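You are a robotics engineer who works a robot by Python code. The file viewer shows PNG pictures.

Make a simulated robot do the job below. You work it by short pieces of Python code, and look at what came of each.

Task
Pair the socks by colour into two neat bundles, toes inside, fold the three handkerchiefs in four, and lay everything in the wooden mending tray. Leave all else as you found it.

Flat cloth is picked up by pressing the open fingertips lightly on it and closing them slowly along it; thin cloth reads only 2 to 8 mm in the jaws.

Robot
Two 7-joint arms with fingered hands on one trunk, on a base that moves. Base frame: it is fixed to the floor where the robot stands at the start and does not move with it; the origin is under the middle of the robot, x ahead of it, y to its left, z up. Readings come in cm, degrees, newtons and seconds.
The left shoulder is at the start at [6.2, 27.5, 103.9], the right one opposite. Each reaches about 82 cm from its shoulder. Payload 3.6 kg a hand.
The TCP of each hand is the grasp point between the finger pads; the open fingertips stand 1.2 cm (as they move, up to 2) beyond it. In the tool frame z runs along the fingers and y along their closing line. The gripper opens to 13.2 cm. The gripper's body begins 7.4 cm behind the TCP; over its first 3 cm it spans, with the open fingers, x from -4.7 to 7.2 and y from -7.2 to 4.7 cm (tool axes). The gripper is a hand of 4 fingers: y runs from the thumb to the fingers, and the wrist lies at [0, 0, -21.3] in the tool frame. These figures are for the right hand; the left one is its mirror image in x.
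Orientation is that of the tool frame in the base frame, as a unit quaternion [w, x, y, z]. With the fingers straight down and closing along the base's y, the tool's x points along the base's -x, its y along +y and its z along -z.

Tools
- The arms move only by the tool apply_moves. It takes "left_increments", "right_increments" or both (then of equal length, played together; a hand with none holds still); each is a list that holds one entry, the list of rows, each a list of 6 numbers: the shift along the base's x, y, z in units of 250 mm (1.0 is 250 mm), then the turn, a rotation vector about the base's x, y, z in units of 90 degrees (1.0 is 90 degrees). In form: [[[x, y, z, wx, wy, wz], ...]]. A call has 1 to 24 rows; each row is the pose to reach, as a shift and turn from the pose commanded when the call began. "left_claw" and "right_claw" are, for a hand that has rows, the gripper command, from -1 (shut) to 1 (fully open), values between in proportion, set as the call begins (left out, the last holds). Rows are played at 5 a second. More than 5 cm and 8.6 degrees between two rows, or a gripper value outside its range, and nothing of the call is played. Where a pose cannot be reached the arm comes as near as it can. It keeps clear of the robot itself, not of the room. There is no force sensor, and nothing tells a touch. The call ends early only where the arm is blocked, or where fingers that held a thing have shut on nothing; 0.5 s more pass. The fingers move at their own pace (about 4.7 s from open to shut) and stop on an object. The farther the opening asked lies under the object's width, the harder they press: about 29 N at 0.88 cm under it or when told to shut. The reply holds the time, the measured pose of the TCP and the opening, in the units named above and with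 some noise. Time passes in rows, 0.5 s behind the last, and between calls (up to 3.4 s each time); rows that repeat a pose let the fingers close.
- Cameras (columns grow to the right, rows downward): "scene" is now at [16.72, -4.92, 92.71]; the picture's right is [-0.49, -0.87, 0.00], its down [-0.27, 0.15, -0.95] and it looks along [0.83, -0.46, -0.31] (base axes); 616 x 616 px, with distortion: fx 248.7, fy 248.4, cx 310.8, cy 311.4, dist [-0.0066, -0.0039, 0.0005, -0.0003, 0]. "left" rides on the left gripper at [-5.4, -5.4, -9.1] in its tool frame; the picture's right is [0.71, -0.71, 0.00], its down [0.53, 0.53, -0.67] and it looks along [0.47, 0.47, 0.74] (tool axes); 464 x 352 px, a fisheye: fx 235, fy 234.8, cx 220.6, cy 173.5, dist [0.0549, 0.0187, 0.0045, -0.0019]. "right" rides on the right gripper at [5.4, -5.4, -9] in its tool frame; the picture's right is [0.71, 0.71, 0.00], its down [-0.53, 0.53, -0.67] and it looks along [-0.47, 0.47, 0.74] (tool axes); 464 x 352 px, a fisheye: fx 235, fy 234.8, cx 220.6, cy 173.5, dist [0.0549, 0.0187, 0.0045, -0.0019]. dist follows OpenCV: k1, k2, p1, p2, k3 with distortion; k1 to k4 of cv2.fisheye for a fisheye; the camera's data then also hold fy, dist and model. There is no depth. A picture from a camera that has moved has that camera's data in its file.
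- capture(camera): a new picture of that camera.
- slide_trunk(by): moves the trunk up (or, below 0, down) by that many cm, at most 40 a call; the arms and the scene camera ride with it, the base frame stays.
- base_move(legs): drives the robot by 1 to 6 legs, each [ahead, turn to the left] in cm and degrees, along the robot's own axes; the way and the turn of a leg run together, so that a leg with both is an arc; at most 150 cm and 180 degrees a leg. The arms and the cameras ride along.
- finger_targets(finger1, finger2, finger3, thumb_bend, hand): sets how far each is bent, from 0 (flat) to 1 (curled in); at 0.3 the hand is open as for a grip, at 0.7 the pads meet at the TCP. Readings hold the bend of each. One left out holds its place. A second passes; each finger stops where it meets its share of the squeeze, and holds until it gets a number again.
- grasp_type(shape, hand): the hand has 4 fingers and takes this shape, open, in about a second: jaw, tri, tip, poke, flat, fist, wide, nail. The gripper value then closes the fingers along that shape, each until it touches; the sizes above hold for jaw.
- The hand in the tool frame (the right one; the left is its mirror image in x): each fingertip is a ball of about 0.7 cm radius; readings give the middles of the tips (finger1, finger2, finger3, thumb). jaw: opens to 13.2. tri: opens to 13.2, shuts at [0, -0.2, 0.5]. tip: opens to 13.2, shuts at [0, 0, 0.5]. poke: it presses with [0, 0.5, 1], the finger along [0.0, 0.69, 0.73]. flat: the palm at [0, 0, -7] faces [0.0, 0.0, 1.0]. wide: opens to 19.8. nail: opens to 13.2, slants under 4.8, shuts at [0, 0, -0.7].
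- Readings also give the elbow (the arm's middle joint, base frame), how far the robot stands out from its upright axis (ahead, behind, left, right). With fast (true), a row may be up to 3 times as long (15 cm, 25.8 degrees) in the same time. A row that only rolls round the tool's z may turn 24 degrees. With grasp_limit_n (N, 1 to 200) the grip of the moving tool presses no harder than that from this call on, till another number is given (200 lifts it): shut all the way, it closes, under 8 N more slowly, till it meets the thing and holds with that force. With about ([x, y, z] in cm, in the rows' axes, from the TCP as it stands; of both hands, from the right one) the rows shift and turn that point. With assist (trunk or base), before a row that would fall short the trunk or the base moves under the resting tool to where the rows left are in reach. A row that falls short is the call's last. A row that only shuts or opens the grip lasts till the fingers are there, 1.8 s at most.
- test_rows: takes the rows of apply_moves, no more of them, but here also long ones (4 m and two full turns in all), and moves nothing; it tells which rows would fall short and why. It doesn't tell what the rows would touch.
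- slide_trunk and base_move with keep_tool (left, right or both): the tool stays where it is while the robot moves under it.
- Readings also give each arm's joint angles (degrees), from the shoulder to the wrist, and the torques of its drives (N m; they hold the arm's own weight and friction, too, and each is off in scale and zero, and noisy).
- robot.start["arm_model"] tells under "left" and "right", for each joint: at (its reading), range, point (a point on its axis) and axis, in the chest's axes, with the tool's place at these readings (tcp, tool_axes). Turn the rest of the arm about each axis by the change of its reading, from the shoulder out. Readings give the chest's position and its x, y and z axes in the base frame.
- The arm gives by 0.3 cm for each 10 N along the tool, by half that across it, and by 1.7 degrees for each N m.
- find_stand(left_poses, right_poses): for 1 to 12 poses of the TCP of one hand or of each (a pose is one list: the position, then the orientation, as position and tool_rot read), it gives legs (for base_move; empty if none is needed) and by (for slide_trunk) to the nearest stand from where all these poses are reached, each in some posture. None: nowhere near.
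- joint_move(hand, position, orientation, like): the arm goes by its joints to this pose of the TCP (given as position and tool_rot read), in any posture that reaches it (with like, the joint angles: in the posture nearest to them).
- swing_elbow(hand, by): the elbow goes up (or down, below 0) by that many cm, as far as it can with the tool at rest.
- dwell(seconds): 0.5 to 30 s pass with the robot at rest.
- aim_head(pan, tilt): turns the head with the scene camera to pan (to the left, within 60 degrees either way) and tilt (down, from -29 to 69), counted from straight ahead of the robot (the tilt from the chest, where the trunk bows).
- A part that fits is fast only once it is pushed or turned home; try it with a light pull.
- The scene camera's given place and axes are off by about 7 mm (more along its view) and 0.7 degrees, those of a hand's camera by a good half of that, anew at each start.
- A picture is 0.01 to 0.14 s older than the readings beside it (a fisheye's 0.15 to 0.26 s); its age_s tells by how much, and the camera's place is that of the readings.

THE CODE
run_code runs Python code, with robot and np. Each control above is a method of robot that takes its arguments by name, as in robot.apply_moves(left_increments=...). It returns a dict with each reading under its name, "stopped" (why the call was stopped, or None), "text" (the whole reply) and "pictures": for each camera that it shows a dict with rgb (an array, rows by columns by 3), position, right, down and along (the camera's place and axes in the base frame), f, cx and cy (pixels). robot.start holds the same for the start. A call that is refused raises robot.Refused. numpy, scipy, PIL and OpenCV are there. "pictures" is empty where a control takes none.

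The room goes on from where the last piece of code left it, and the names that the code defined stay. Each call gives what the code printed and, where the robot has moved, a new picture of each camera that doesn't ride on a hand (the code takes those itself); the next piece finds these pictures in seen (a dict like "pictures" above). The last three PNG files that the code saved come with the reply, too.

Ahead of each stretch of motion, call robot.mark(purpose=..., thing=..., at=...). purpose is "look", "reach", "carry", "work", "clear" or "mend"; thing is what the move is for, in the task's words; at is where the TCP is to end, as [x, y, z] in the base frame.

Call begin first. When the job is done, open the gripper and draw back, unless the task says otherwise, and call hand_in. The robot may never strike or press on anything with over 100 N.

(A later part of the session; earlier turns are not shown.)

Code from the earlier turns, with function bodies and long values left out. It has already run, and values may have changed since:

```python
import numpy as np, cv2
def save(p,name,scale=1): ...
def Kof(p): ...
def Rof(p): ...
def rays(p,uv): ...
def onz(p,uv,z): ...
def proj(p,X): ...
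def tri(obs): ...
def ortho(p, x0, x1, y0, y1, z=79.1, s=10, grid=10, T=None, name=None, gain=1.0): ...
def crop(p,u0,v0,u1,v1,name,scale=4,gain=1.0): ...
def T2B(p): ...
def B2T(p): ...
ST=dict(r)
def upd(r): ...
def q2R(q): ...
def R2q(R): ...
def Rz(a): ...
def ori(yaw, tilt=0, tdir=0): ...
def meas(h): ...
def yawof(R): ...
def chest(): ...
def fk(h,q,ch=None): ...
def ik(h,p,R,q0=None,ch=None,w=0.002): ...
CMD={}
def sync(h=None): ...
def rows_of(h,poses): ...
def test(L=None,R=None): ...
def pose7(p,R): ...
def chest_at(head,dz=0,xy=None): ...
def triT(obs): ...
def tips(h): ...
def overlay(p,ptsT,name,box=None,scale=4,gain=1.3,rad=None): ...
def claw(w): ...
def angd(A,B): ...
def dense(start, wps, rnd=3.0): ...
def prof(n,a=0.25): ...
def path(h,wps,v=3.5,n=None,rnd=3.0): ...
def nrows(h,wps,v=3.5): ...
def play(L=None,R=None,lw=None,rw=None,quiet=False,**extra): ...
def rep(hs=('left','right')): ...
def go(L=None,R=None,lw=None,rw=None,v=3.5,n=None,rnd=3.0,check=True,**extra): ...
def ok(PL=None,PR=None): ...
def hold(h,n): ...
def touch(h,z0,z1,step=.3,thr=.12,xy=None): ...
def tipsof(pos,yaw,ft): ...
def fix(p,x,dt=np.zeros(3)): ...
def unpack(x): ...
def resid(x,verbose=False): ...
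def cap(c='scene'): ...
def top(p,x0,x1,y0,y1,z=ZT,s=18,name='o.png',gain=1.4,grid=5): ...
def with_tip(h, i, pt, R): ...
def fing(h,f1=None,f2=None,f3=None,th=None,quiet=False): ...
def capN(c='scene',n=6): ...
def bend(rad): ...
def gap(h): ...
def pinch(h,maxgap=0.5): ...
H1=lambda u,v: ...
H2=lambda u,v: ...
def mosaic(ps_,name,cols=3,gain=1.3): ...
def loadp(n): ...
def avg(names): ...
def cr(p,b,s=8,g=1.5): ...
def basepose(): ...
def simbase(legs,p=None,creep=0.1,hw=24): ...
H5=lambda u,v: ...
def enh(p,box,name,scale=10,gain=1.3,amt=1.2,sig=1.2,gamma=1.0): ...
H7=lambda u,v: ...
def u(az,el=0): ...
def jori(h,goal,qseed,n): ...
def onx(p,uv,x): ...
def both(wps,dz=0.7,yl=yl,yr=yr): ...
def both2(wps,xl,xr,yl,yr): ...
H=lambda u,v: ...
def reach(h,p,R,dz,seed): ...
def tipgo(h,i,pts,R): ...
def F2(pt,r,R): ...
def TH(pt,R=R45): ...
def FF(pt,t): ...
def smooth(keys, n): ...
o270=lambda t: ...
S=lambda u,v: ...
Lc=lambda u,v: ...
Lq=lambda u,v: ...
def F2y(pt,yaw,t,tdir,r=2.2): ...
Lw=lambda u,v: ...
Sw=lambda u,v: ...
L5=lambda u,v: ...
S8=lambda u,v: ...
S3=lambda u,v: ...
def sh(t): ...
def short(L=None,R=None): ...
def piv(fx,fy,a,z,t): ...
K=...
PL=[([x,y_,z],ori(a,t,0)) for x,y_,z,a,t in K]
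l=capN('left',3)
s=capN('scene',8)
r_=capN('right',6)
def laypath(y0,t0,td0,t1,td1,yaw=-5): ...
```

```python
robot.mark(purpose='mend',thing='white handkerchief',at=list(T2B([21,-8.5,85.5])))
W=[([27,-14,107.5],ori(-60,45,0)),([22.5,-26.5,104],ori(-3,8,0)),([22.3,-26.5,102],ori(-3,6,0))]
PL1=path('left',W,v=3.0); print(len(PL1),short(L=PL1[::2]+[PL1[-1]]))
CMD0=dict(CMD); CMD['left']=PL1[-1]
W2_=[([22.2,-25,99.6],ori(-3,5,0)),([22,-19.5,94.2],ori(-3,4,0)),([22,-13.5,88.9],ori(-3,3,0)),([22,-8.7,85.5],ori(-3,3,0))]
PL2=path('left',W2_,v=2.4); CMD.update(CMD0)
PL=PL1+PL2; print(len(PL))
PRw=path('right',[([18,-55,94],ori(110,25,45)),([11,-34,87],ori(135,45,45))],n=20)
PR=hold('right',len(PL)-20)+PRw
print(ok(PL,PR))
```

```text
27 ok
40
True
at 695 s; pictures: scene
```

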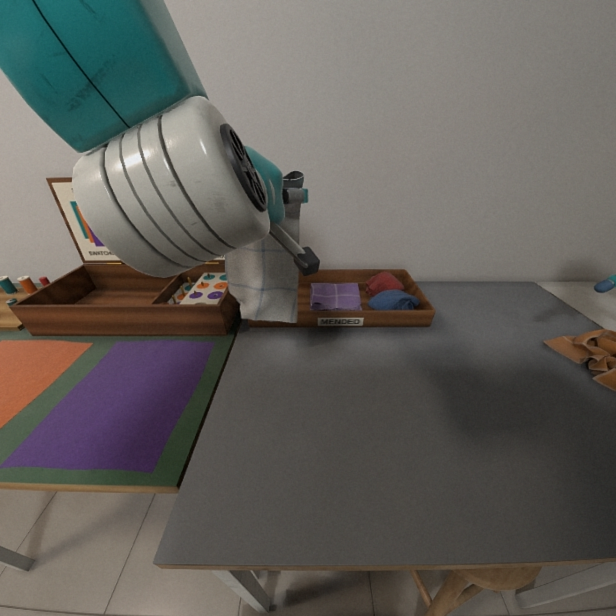

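```python
play(L=PL1)
s=capN('scene',3); l=capN('left',3)
enh(l,(0,0,464,352),'b.png',scale=3,gain=1.5)
enh(s,(320,230,470,450),'a.png',scale=6,gain=2.0)
```

```text
t=701.3 left p=[ 22.25 -26.49 102.1 ] err=[-0.05  0.01  0.1 ] aerr=0.3 yaw=-3 w=3.72 bend=[0.42, 0.68, 0.5, 0.72] tips=[0.05, 1.07, 0.45],[-0.01, -0.2, 0.16]
     q=[101.5, 4.5, -94.1, 62.9, -78.7, 71.0, -16.6] tq=[12.61, 5.71, 4.9, -0.22, -0.17, -0.29, 0.06]
at 702 s; pictures: scene, b.png, a.png
```

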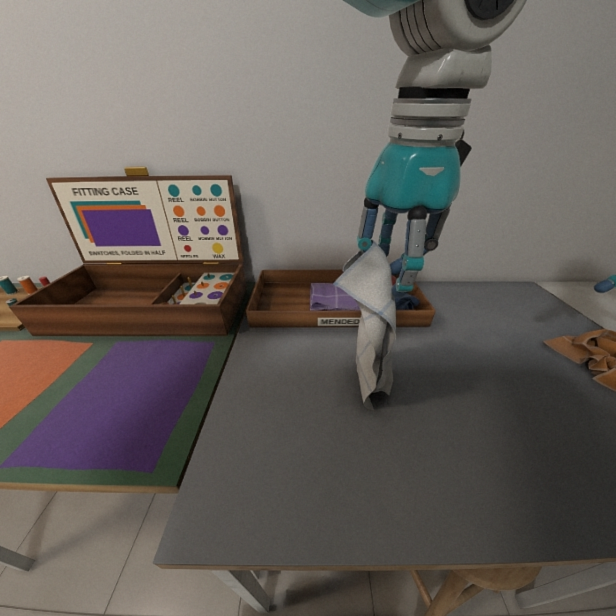

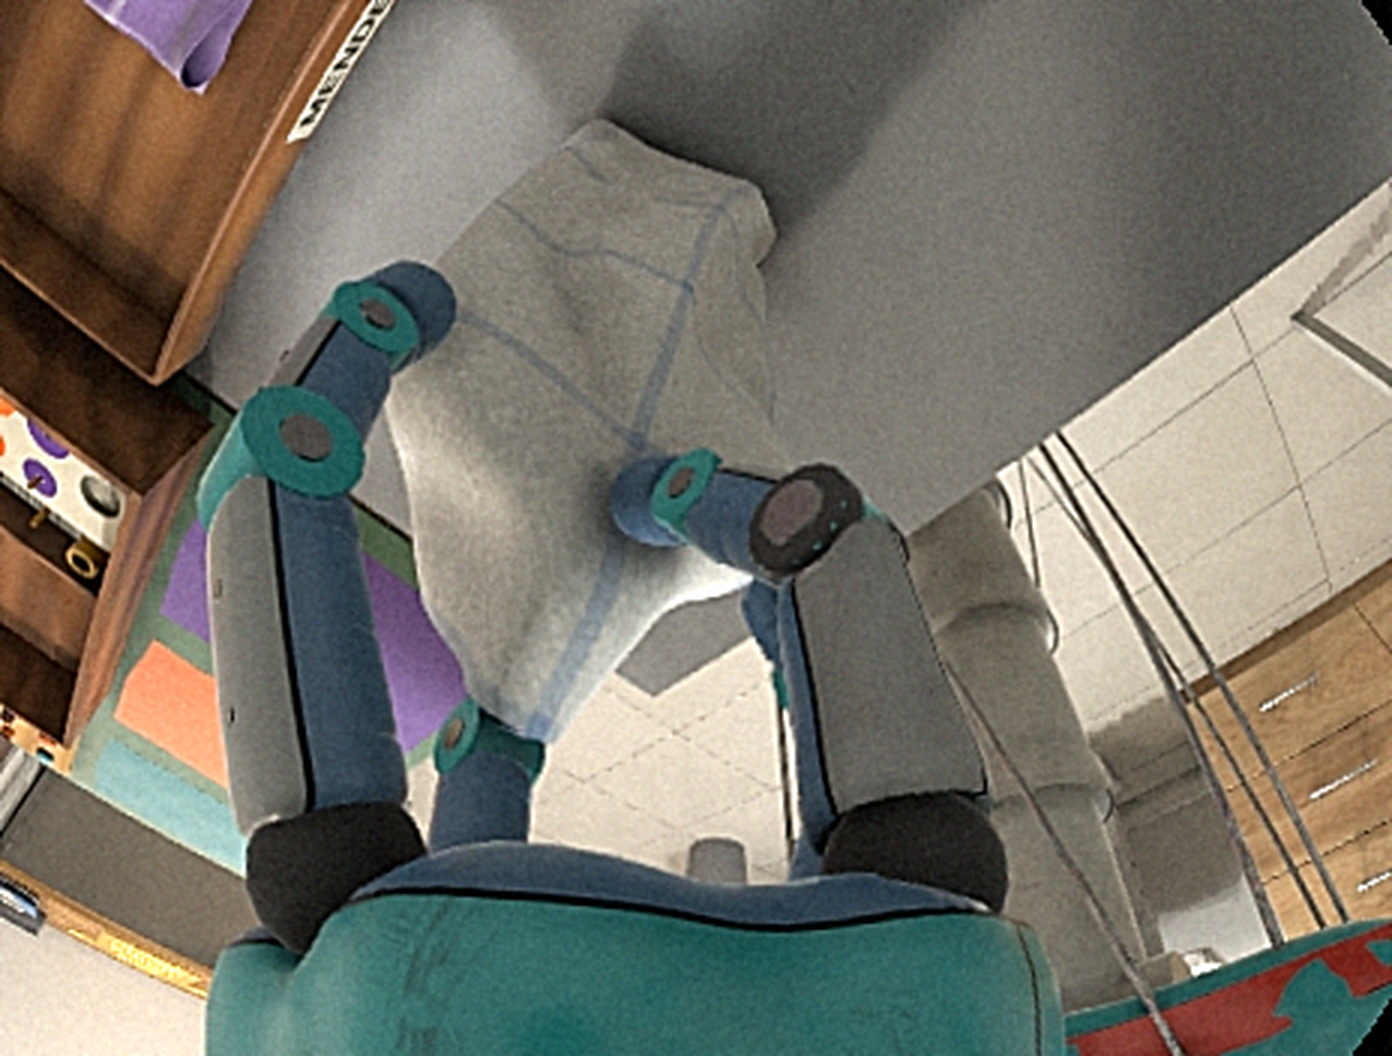

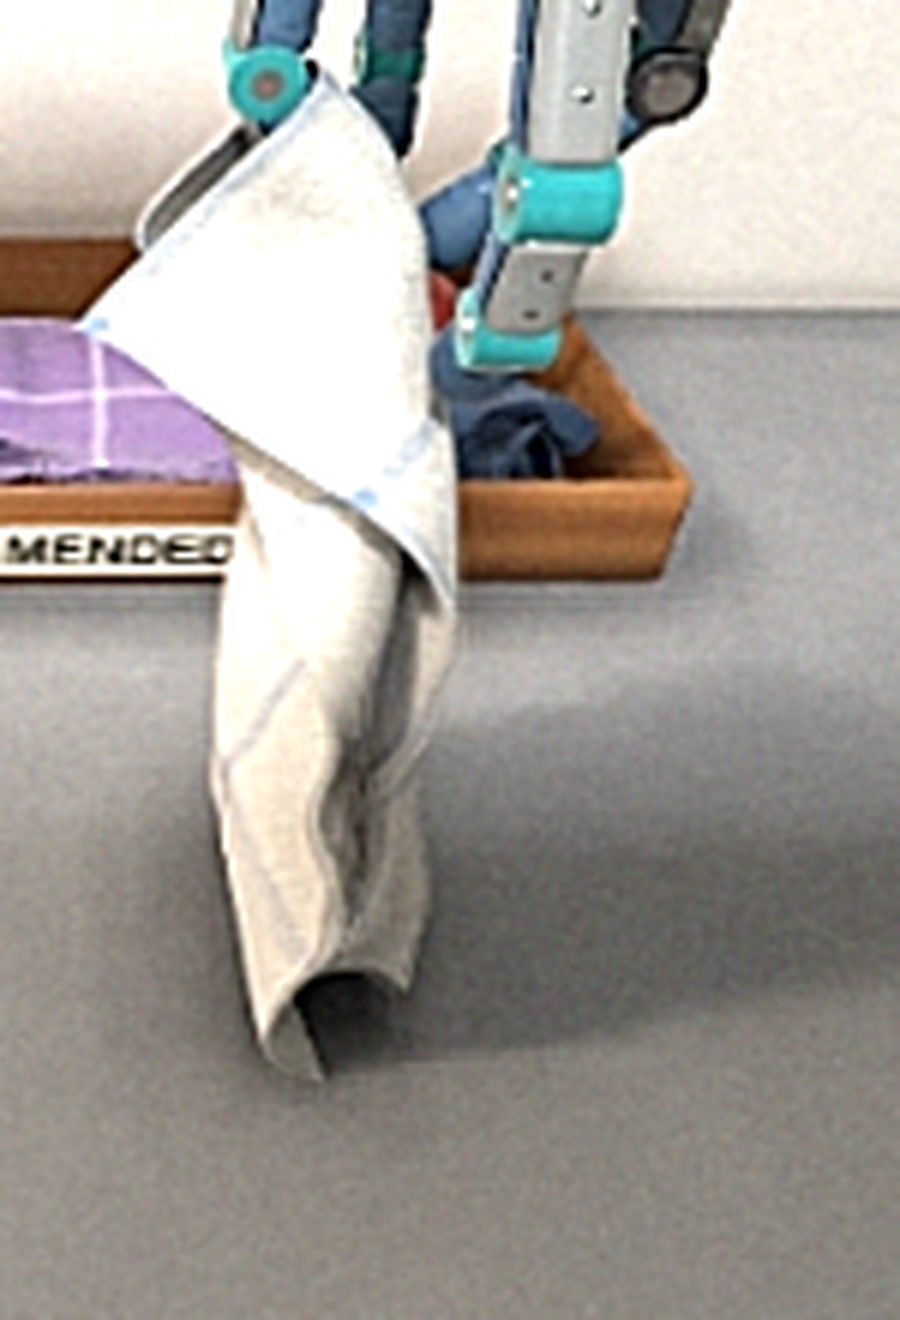

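```python
s=capN('scene',16)
enh(s,(350,335,405,415),'a.png',scale=14,gain=2.0,amt=1.5)
```

```text
at 702 s; pictures: a.png
```

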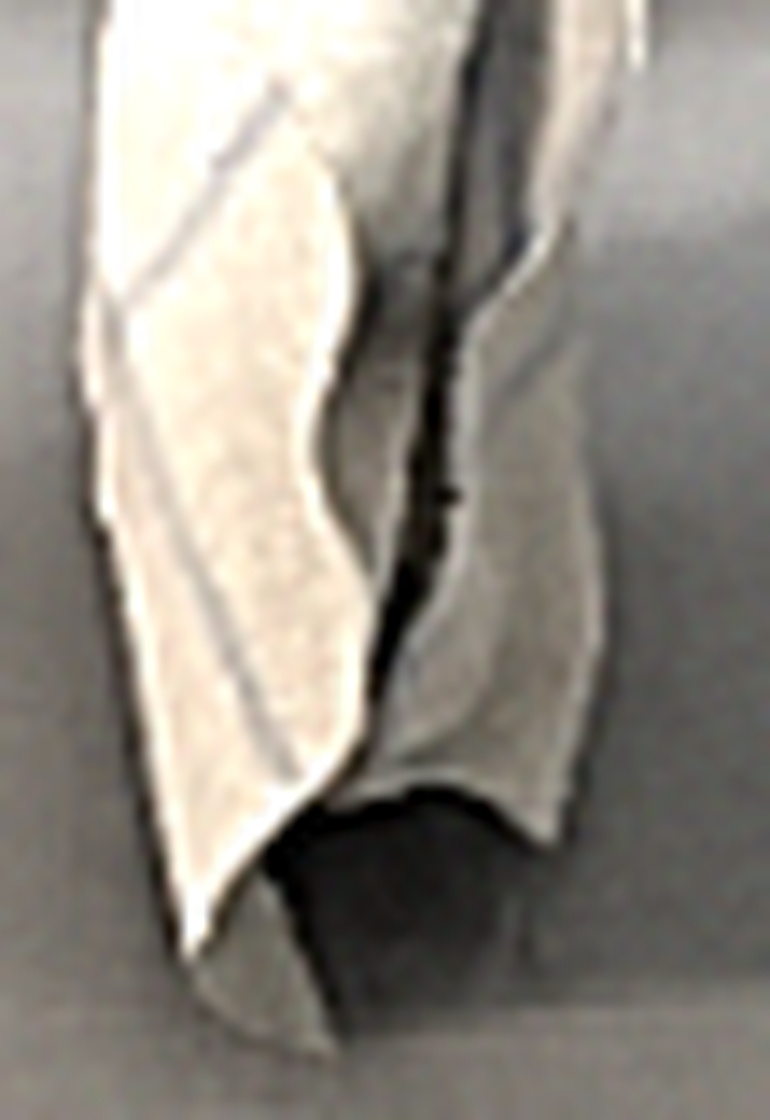

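```python
PL=PL2+[PL2[-1]]*7; PR=PRw
if ok(PL,PR):
    play(PL,PR)
    s=capN('scene',6); r_=capN('right',6)
    enh(r_,(0,0,464,352),'b.png',scale=3,gain=1.9)
    top(s,2,36,-38,2,s=24,name='c.png',gain=1.8,z=80.4)
```

```text
t=706.7 left p=[21.89 -8.69 85.54] err=[-0.11  0.01  0.04] aerr=0.2 yaw=-3 w=3.72 bend=[0.42, 0.68, 0.5, 0.72] tips=[0.05, 1.07, 0.45],[-0.01, -0.2, 0.16]
     q=[84.2, 23.6, -109.4, 81.3, -91.8, 51.7, -16.6] tq=[13.9, 4.19, 4.53, 0.33, -0.13, -0.23, 0.06]
t=706.7 right p=[ 10.99 -33.99  87.18] err=[-0.01  0.01  0.18] aerr=0.4 yaw=135 w=3.0 bend=[0.1, 0.61, 0.05, 0.61] tips=[-0.05, 2.22, 0.5],[-0.03, -2.13, 0.44]
     q=[16.2, 57.3, -59.5, 127.1, -163.6, 41.6, 34.9] tq=[4.34, 5.22, 3.5, 3.59, -0.15, -0.5, 0.06]
at 707 s; pictures: scene, b.png, c.png
```

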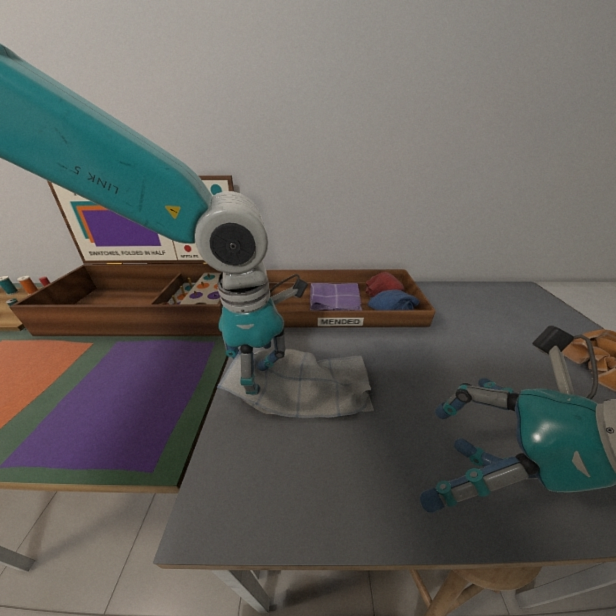

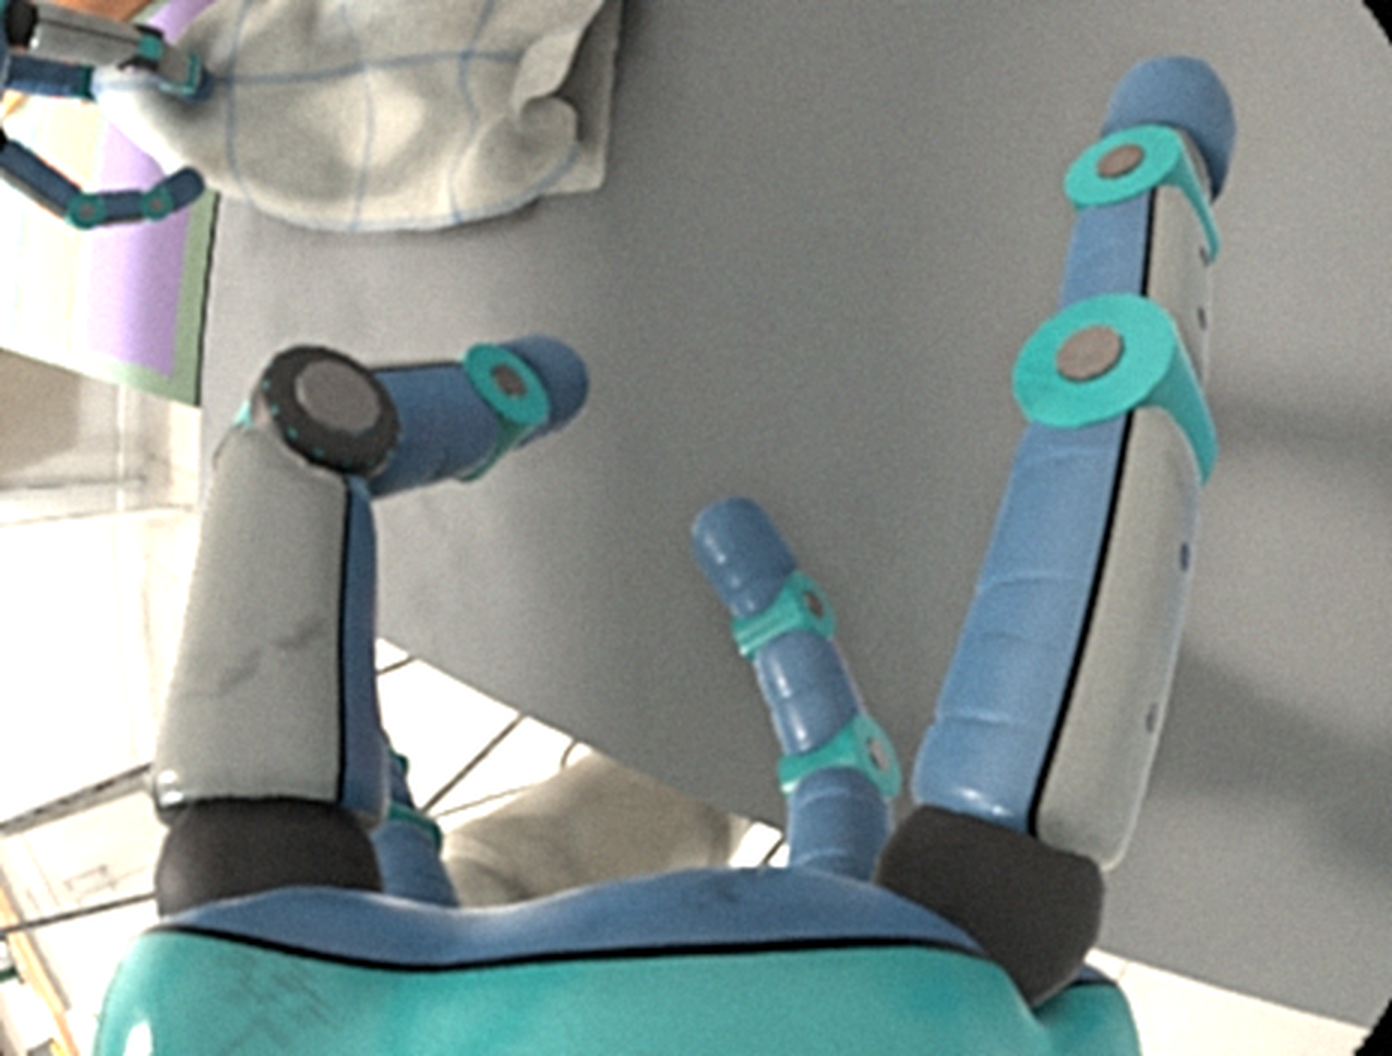

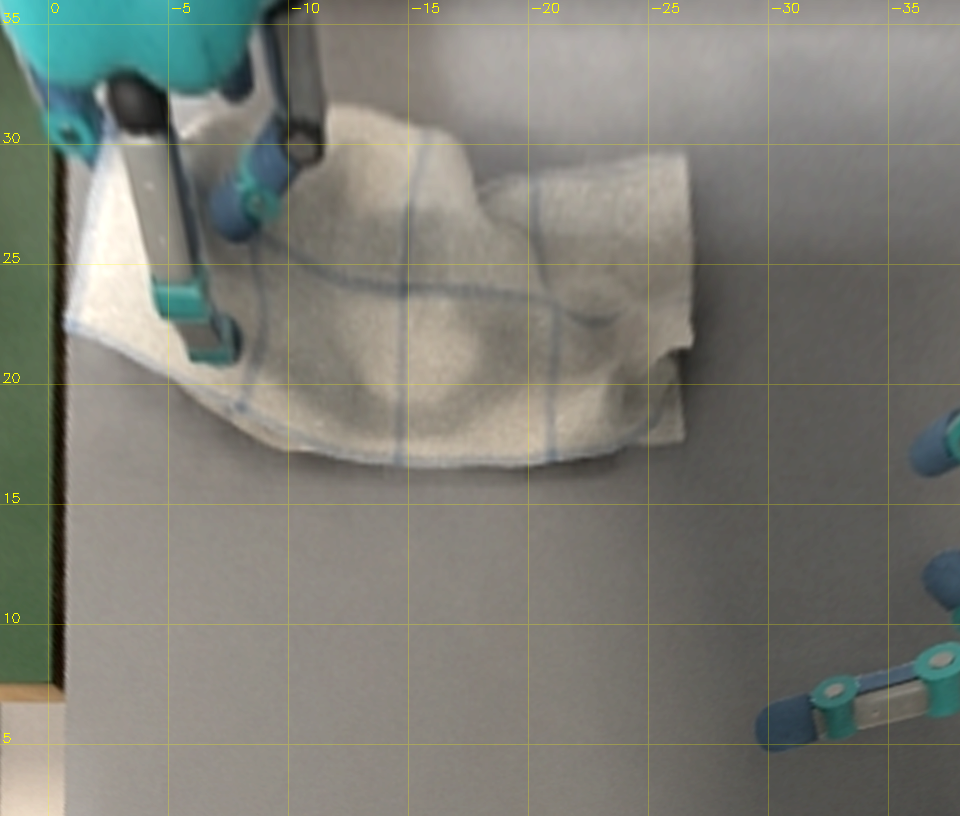

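```python
s=capN('scene',12); r_=capN('right',12); l=capN('left',8)
enh(r_,(130,0,230,85),'b.png',scale=12,gain=1.8,amt=1.5)
enh(s,(305,345,390,425),'a.png',scale=13,gain=2.0,amt=1.5)
enh(l,(232,0,464,176),'c.png',scale=6,gain=1.8)
```

```text
at 707 s; pictures: b.png, a.png, c.png
```

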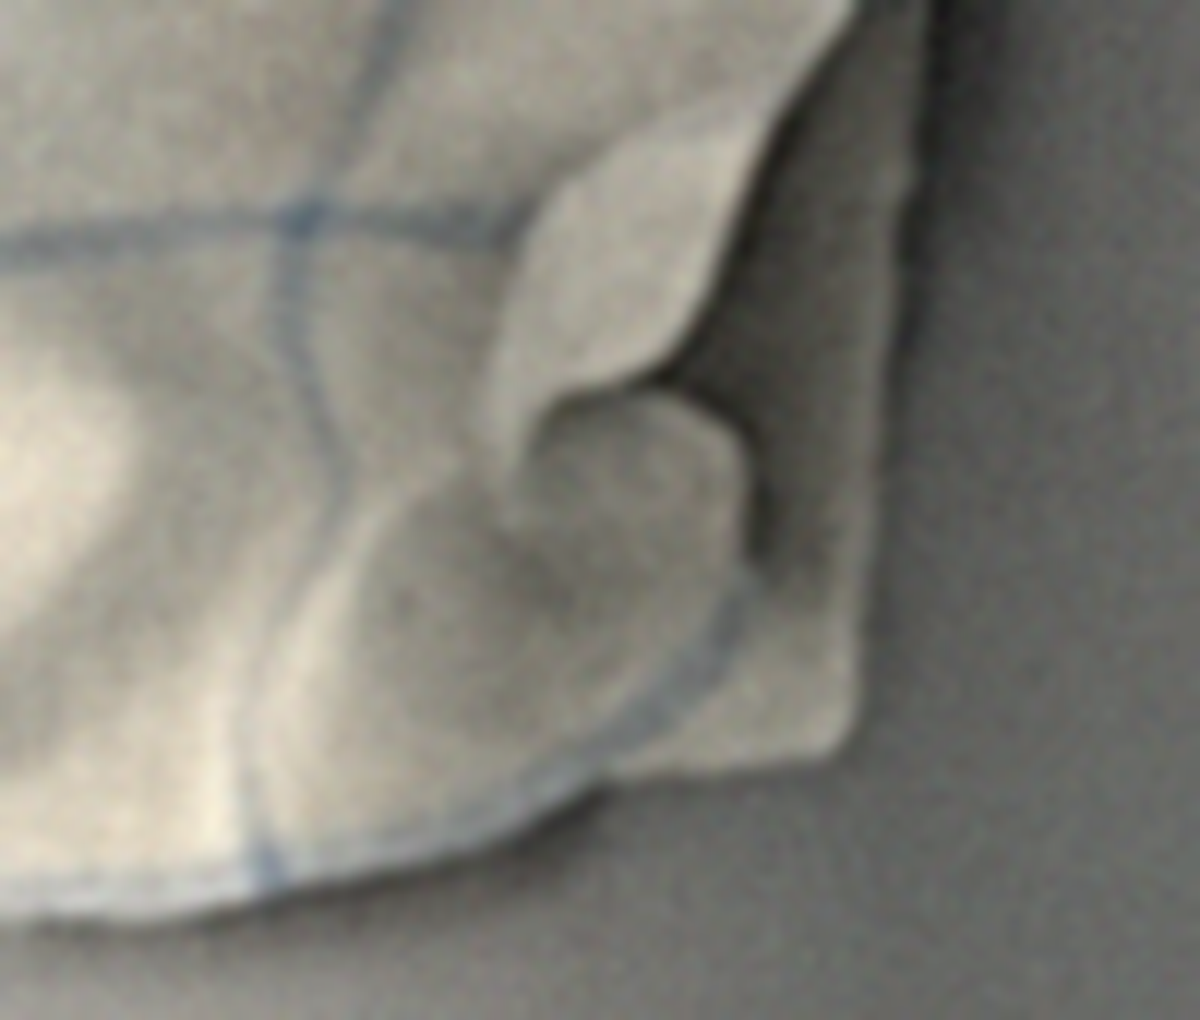

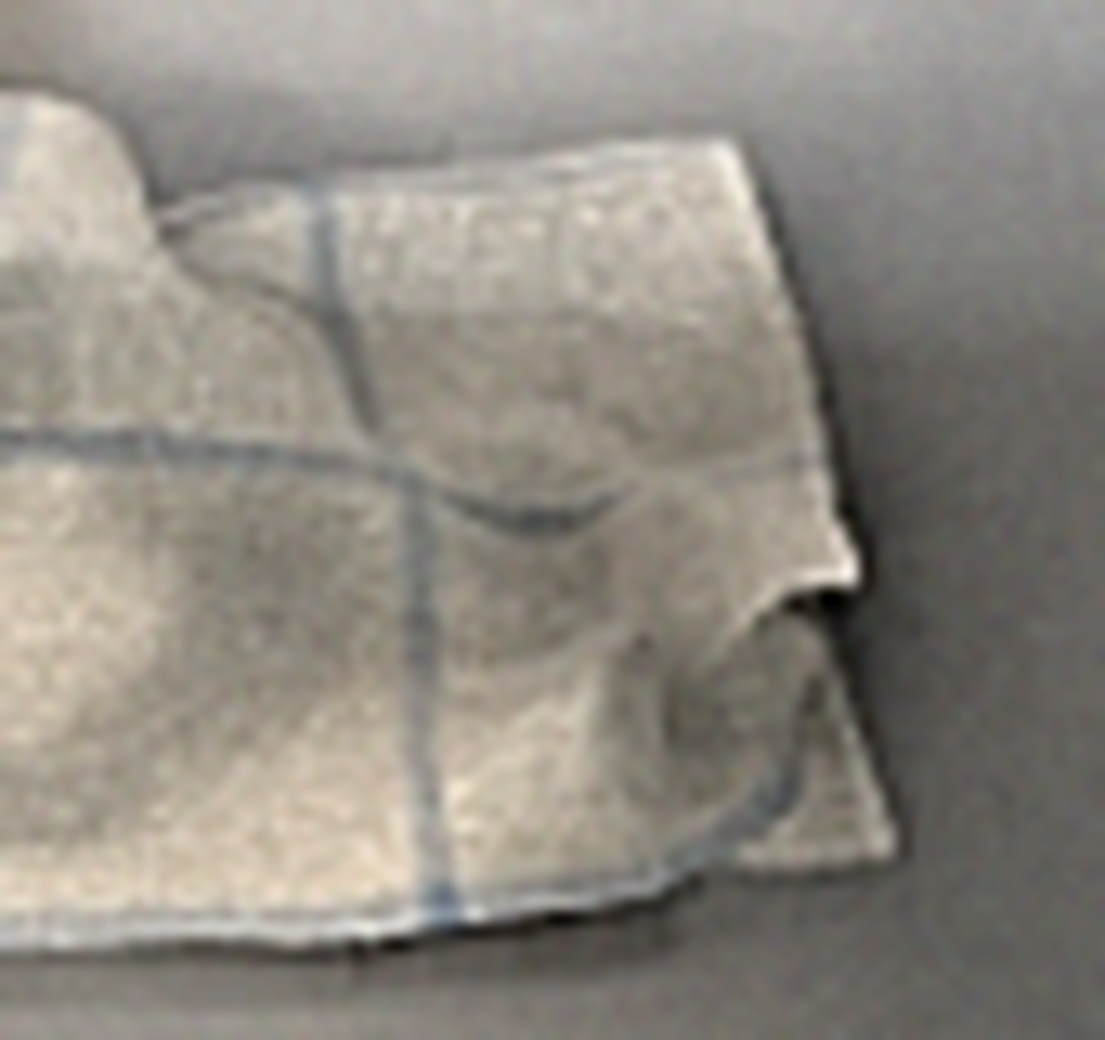

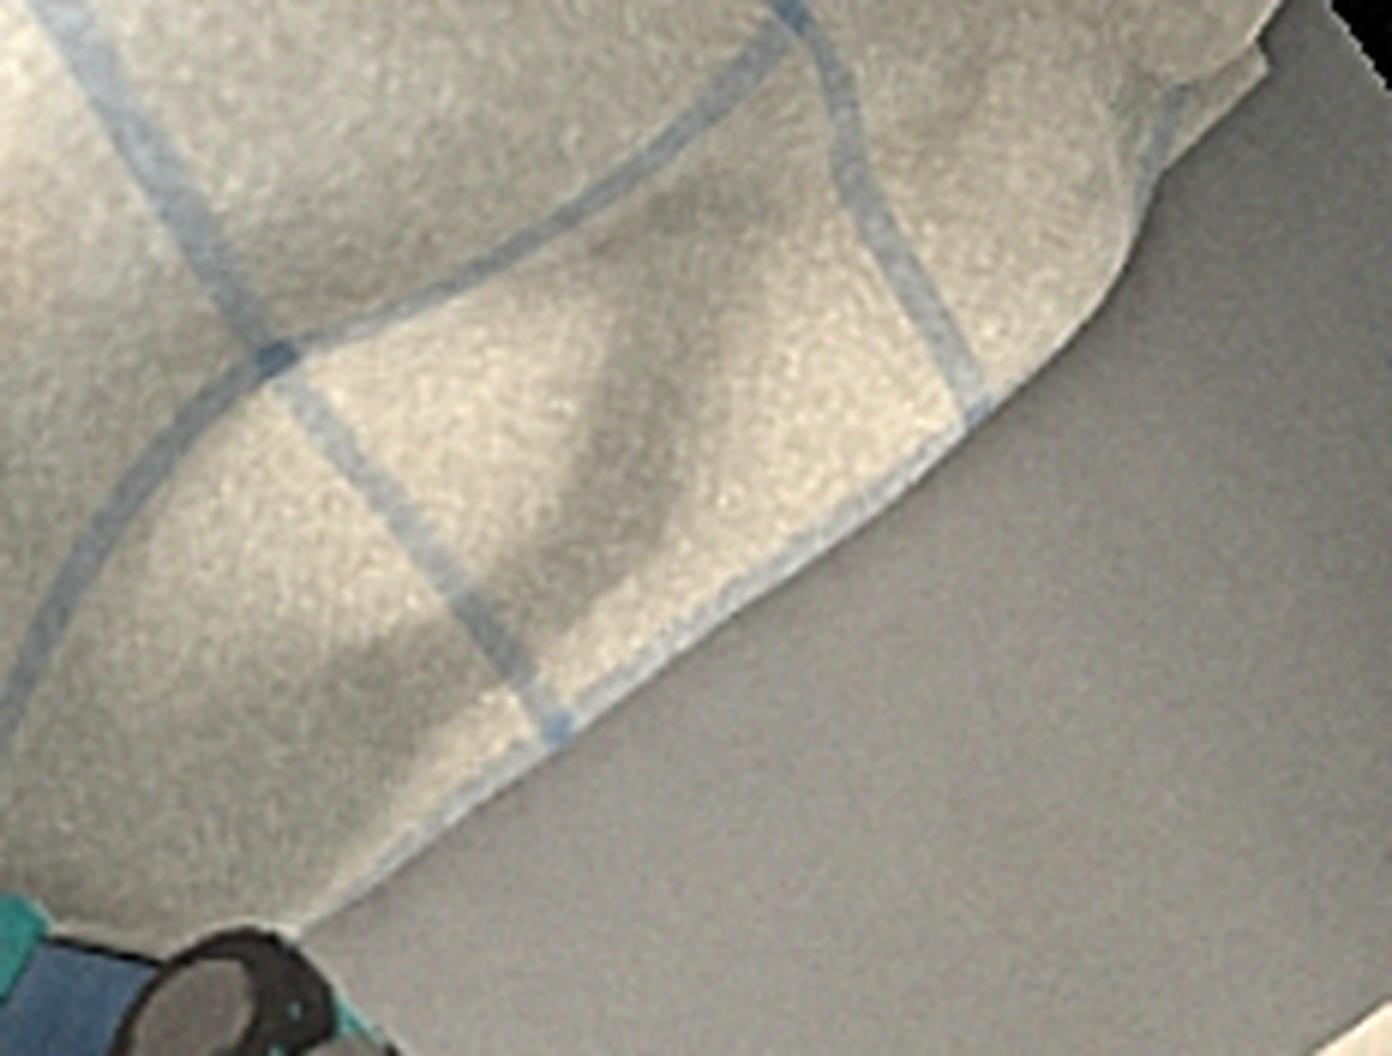

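```python
for a,b in [((130+670/12,360/12),(305+855/13,345+580/13)),((130+780/12,100/12),(305+810/13,345+460/13)),((130+845/12,750/12),(305+895/13,345+855/13)),((130+300/12,220/12),(305+410/13,345+480/13)),((130+265/12,880/12),(305+440/13,345+920/13)),((130+750/12,580/12),(305+820/13,345+680/13))]:
    print(triT([(r_,np.array(a)-.5),(s,np.array(b)-.5)]))
Rq=ori(180,45,90)
goal=(np.array([23.3,-30,82.3])-Rq@np.array([0,2.2,.5]),Rq)
PR=path('right',[([18,-34,86.5],ori(160,45,70)),goal],v=2.6); print(len(PR),short(R=PR))
CM=dict(CMD)
print(short(R=PR+[(np.array(p)-Rq@np.array([0,2.2,.5]),Rq) for p in ([23.3,-22.5,81.3],[18,-23.5,81.3],[14,-27,82])]))
```

```text
(array([ 20.54, -26.33,  81.98]), array([0.12, 0.12]))
(array([ 22.97, -26.33,  81.29]), array([0.12, 0.12]))
(array([ 18.25, -26.67,  79.65]), array([0.12, 0.12]))
(array([ 22.91, -21.07,  81.08]), array([0.15, 0.15]))
(array([ 17.2 , -20.96,  80.1 ]), array([0.16, 0.16]))
(array([ 19.69, -26.02,  80.59]), array([0.22, 0.22]))
12 ok
ok
at 707 s; pictures: scene
```

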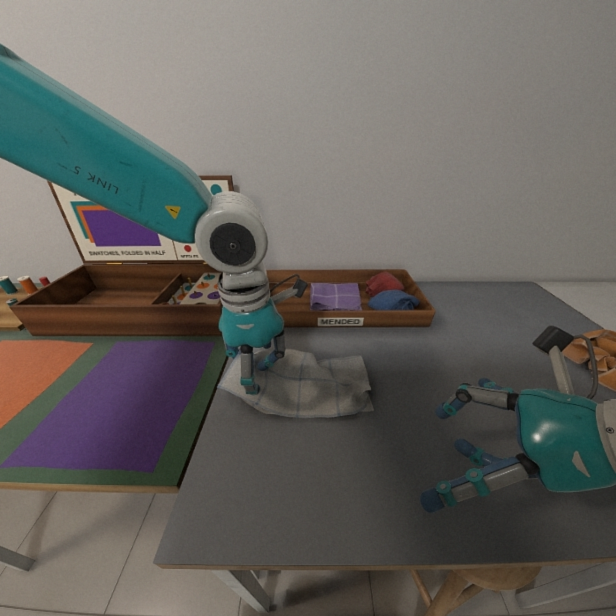

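```python
robot.mark(purpose='mend',thing='white handkerchief',at=list(T2B([22.2,-30,83])))
fing('right',f1=0.05,f2=0.70,f3=0.05,th=0.42)
goal=(np.array([22.2,-30.2,82.0])-Rq@np.array([0,0.7,.5]),Rq)
go(R=[([17.5,-34,86],ori(160,45,70)),goal],v=2.6)
s=capN('scene',8); r_=capN('right',8)
enh(r_,(0,0,464,352),'b.png',scale=3,gain=1.9)
enh(s,(305,345,420,425),'a.png',scale=10,gain=2.0,amt=1.5)
print(tips('right'))
```

```text
right [0.15, 0.65, 0.05, 0.49] [[8.62, -0.05, -0.1], [-0.02, 1.63, 0.49], [-9.62, 0.05, -0.89], [-0.01, -4.52, 0.58]]
t=711.0 right p=[ 22.19 -30.04  83.  ] err=[-0.01  0.02  0.15] aerr=0.5 yaw=179 w=9.08 bend=[0.11, 0.7, 0.04, 0.43] tips=[-0.02, 0.68, 0.53],[-0.03, -5.3, 0.5]
     q=[48.4, 42.9, -75.8, 75.7, -61.8, 39.7, -77.8] tq=[10.32, 4.54, 4.52, 1.86, 0.18, -0.26, 0.06]
[[ 31.27 -30.5   83.4 ]
 [ 22.16 -30.14  82.14]
 [ 12.61 -30.68  83.75]
 [ 22.2  -25.94  86.4 ]]
at 711 s; pictures: scene, b.png, a.png
```

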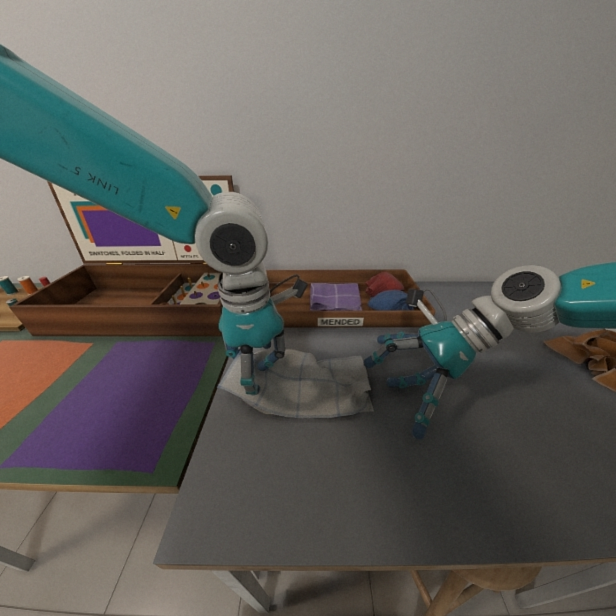

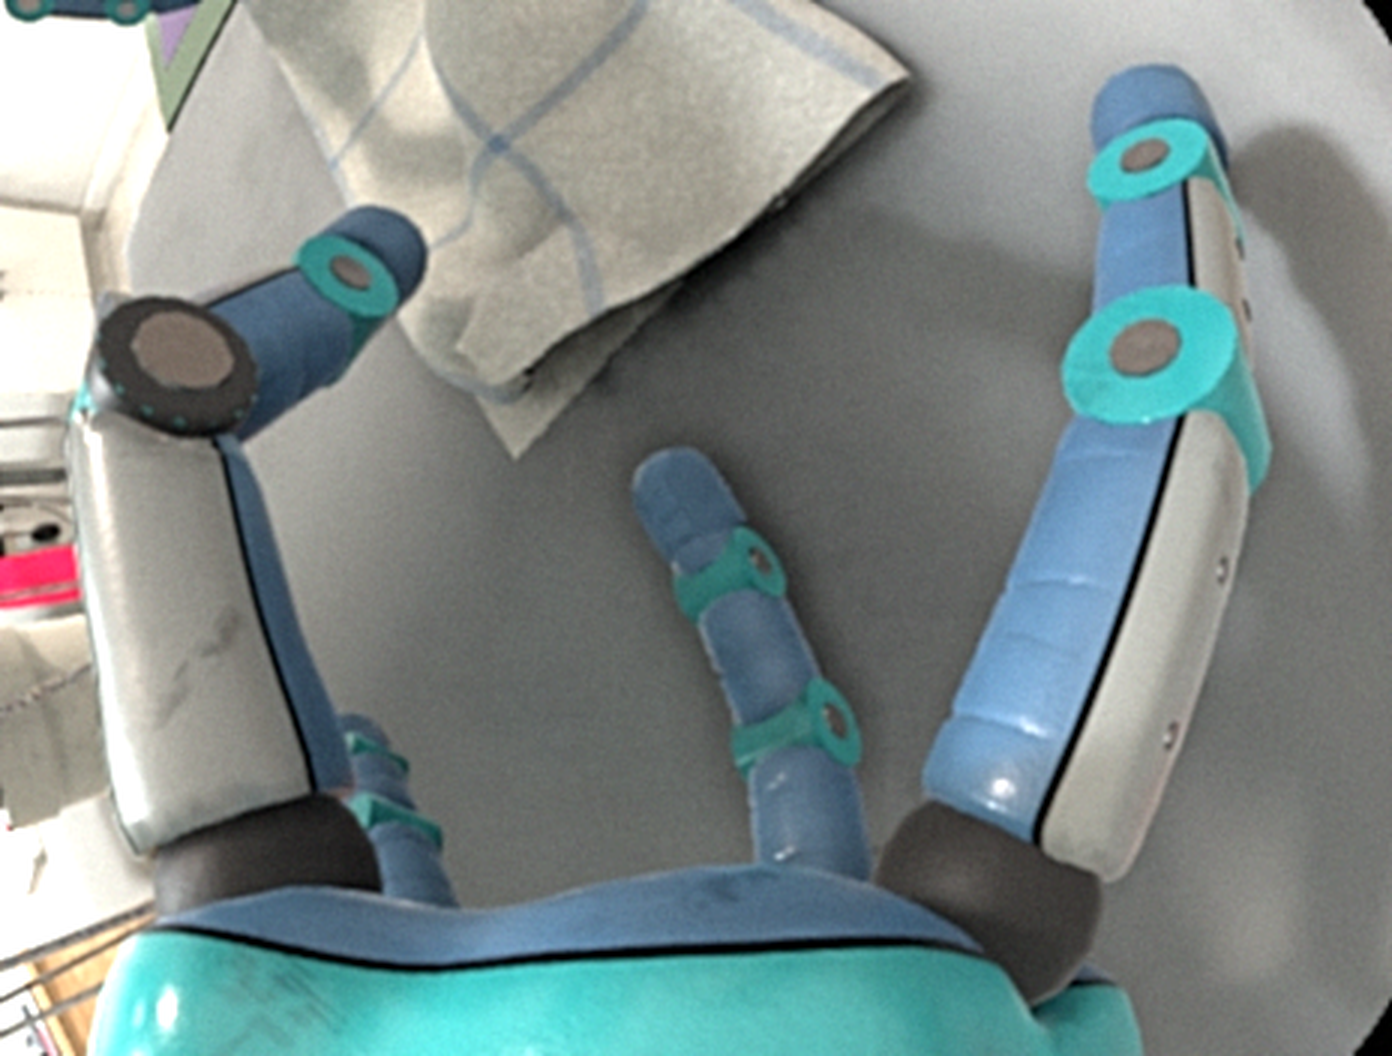

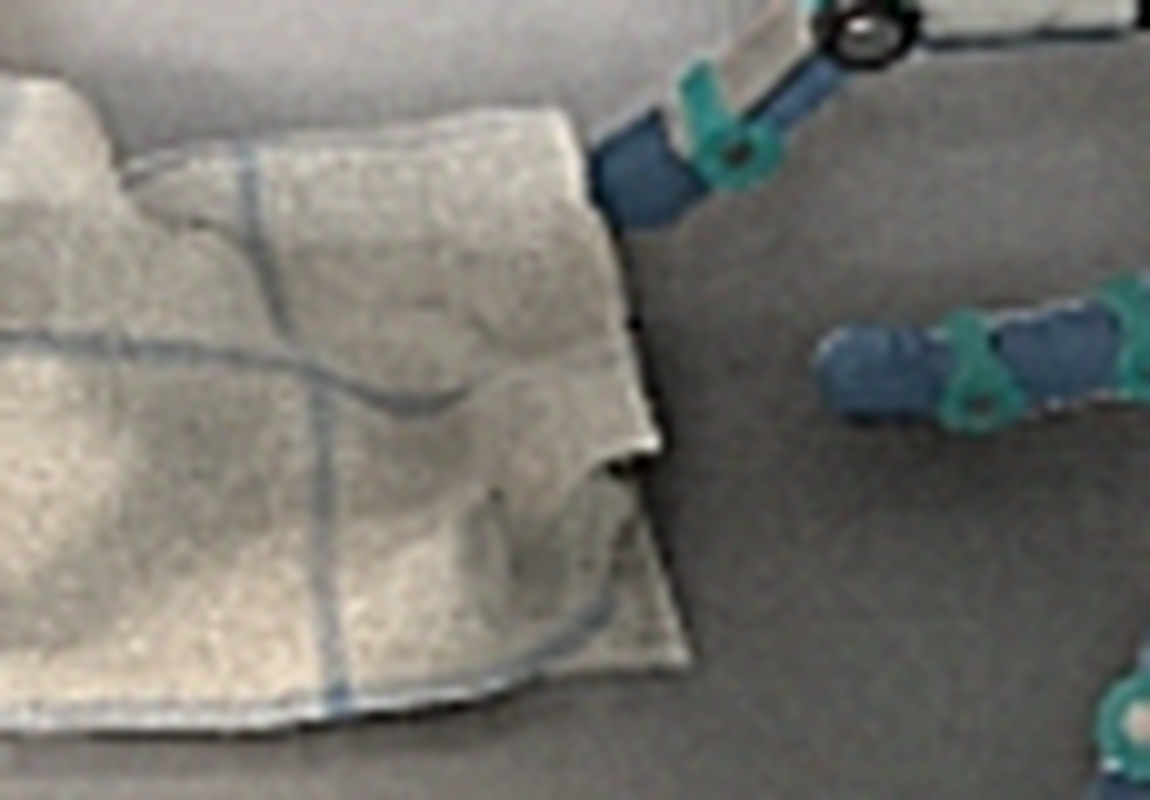

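```python
r2=capN('right',16)
enh(r2,(125,75,235,160),'b.png',scale=12,gain=2.2,amt=1.6)
print(B2T(onz(r2,[[172,152.5],[302,25]],80.2)))
```

```text
[[ 17.99 -26.83  80.2 ]
 [ 29.85 -26.19  80.2 ]]
at 711 s; pictures: b.png
```

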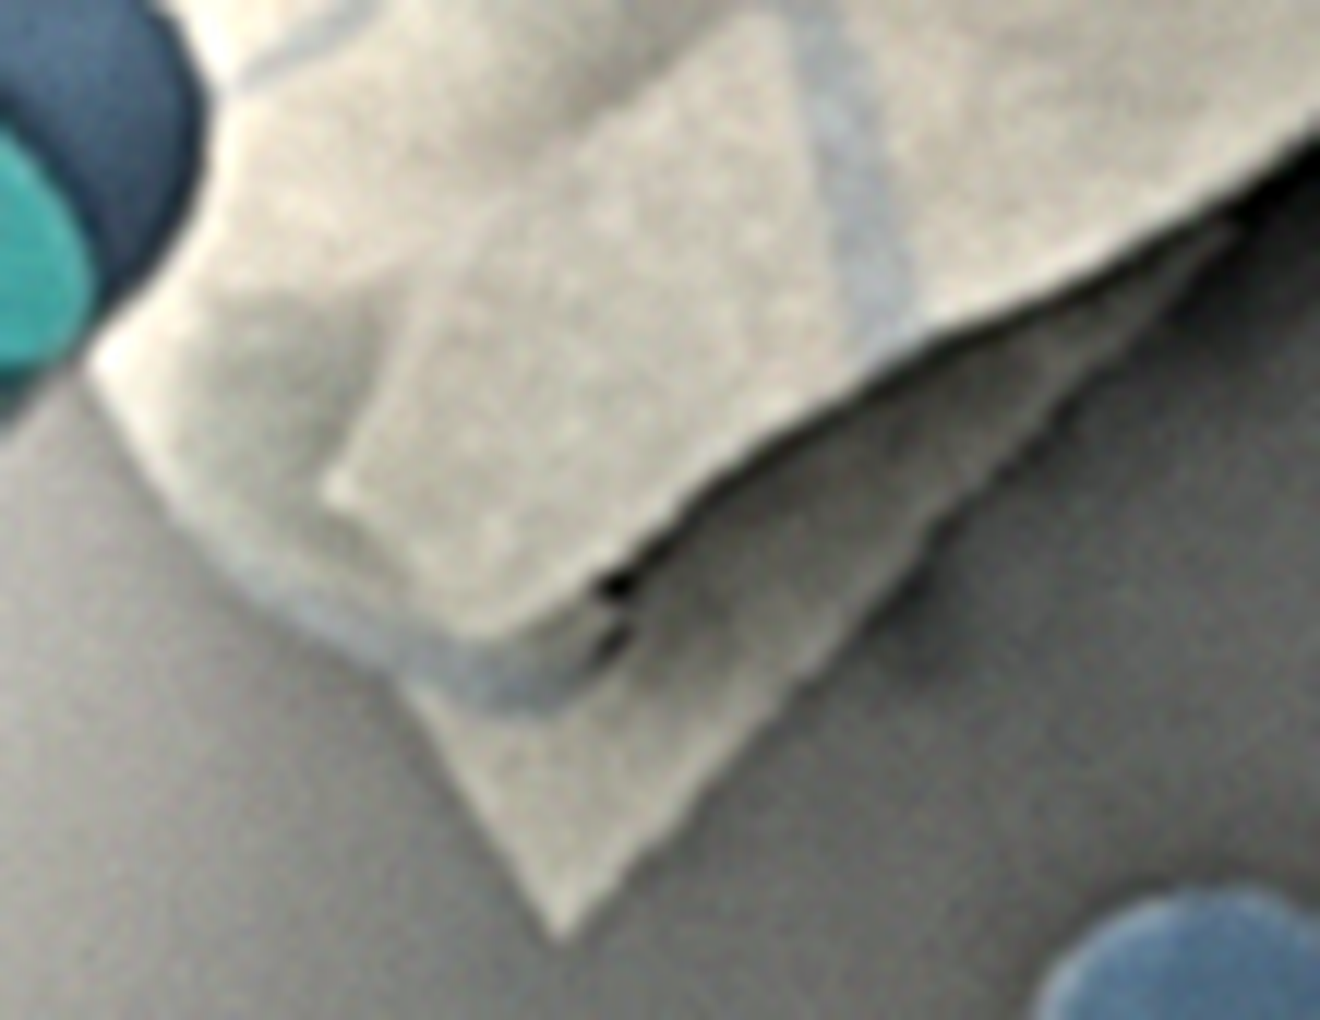

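```python
Rq=ori(180,43,90)
W=tipgo('right',1,[[22.3,-28.5,81.45],[22.3,-26,81.35],[22.3,-23.2,81.35]],Rq)
play(R=path('right',W,v=1.2,rnd=1))
s=capN('scene',6); r_=capN('right',6)
enh(r_,(60,20,360,270),'b.png',scale=4,gain=1.9)
enh(s,(305,345,420,425),'a.png',scale=10,gain=2.0,amt=1.5)
print(tips('right'))
```

```text
t=713.1 right p=[ 22.31 -23.06  82.33] err=[-0.01  0.    0.13] aerr=0.3 yaw=180 w=9.44 bend=[0.08, 0.7, 0.0, 0.43] tips=[-0.02, 0.68, 0.53],[-0.03, -5.3, 0.5]
     q=[53.7, 34.2, -81.6, 73.4, -68.3, 34.6, -66.4] tq=[10.69, 3.7, 4.71, 1.61, 0.22, -0.25, -0.03]
[[ 31.82 -23.72  82.9 ]
 [ 22.29 -23.2   81.48]
 [ 12.37 -23.93  83.34]
 [ 22.31 -18.84  85.57]]
at 713 s; pictures: scene, b.png, a.png
```

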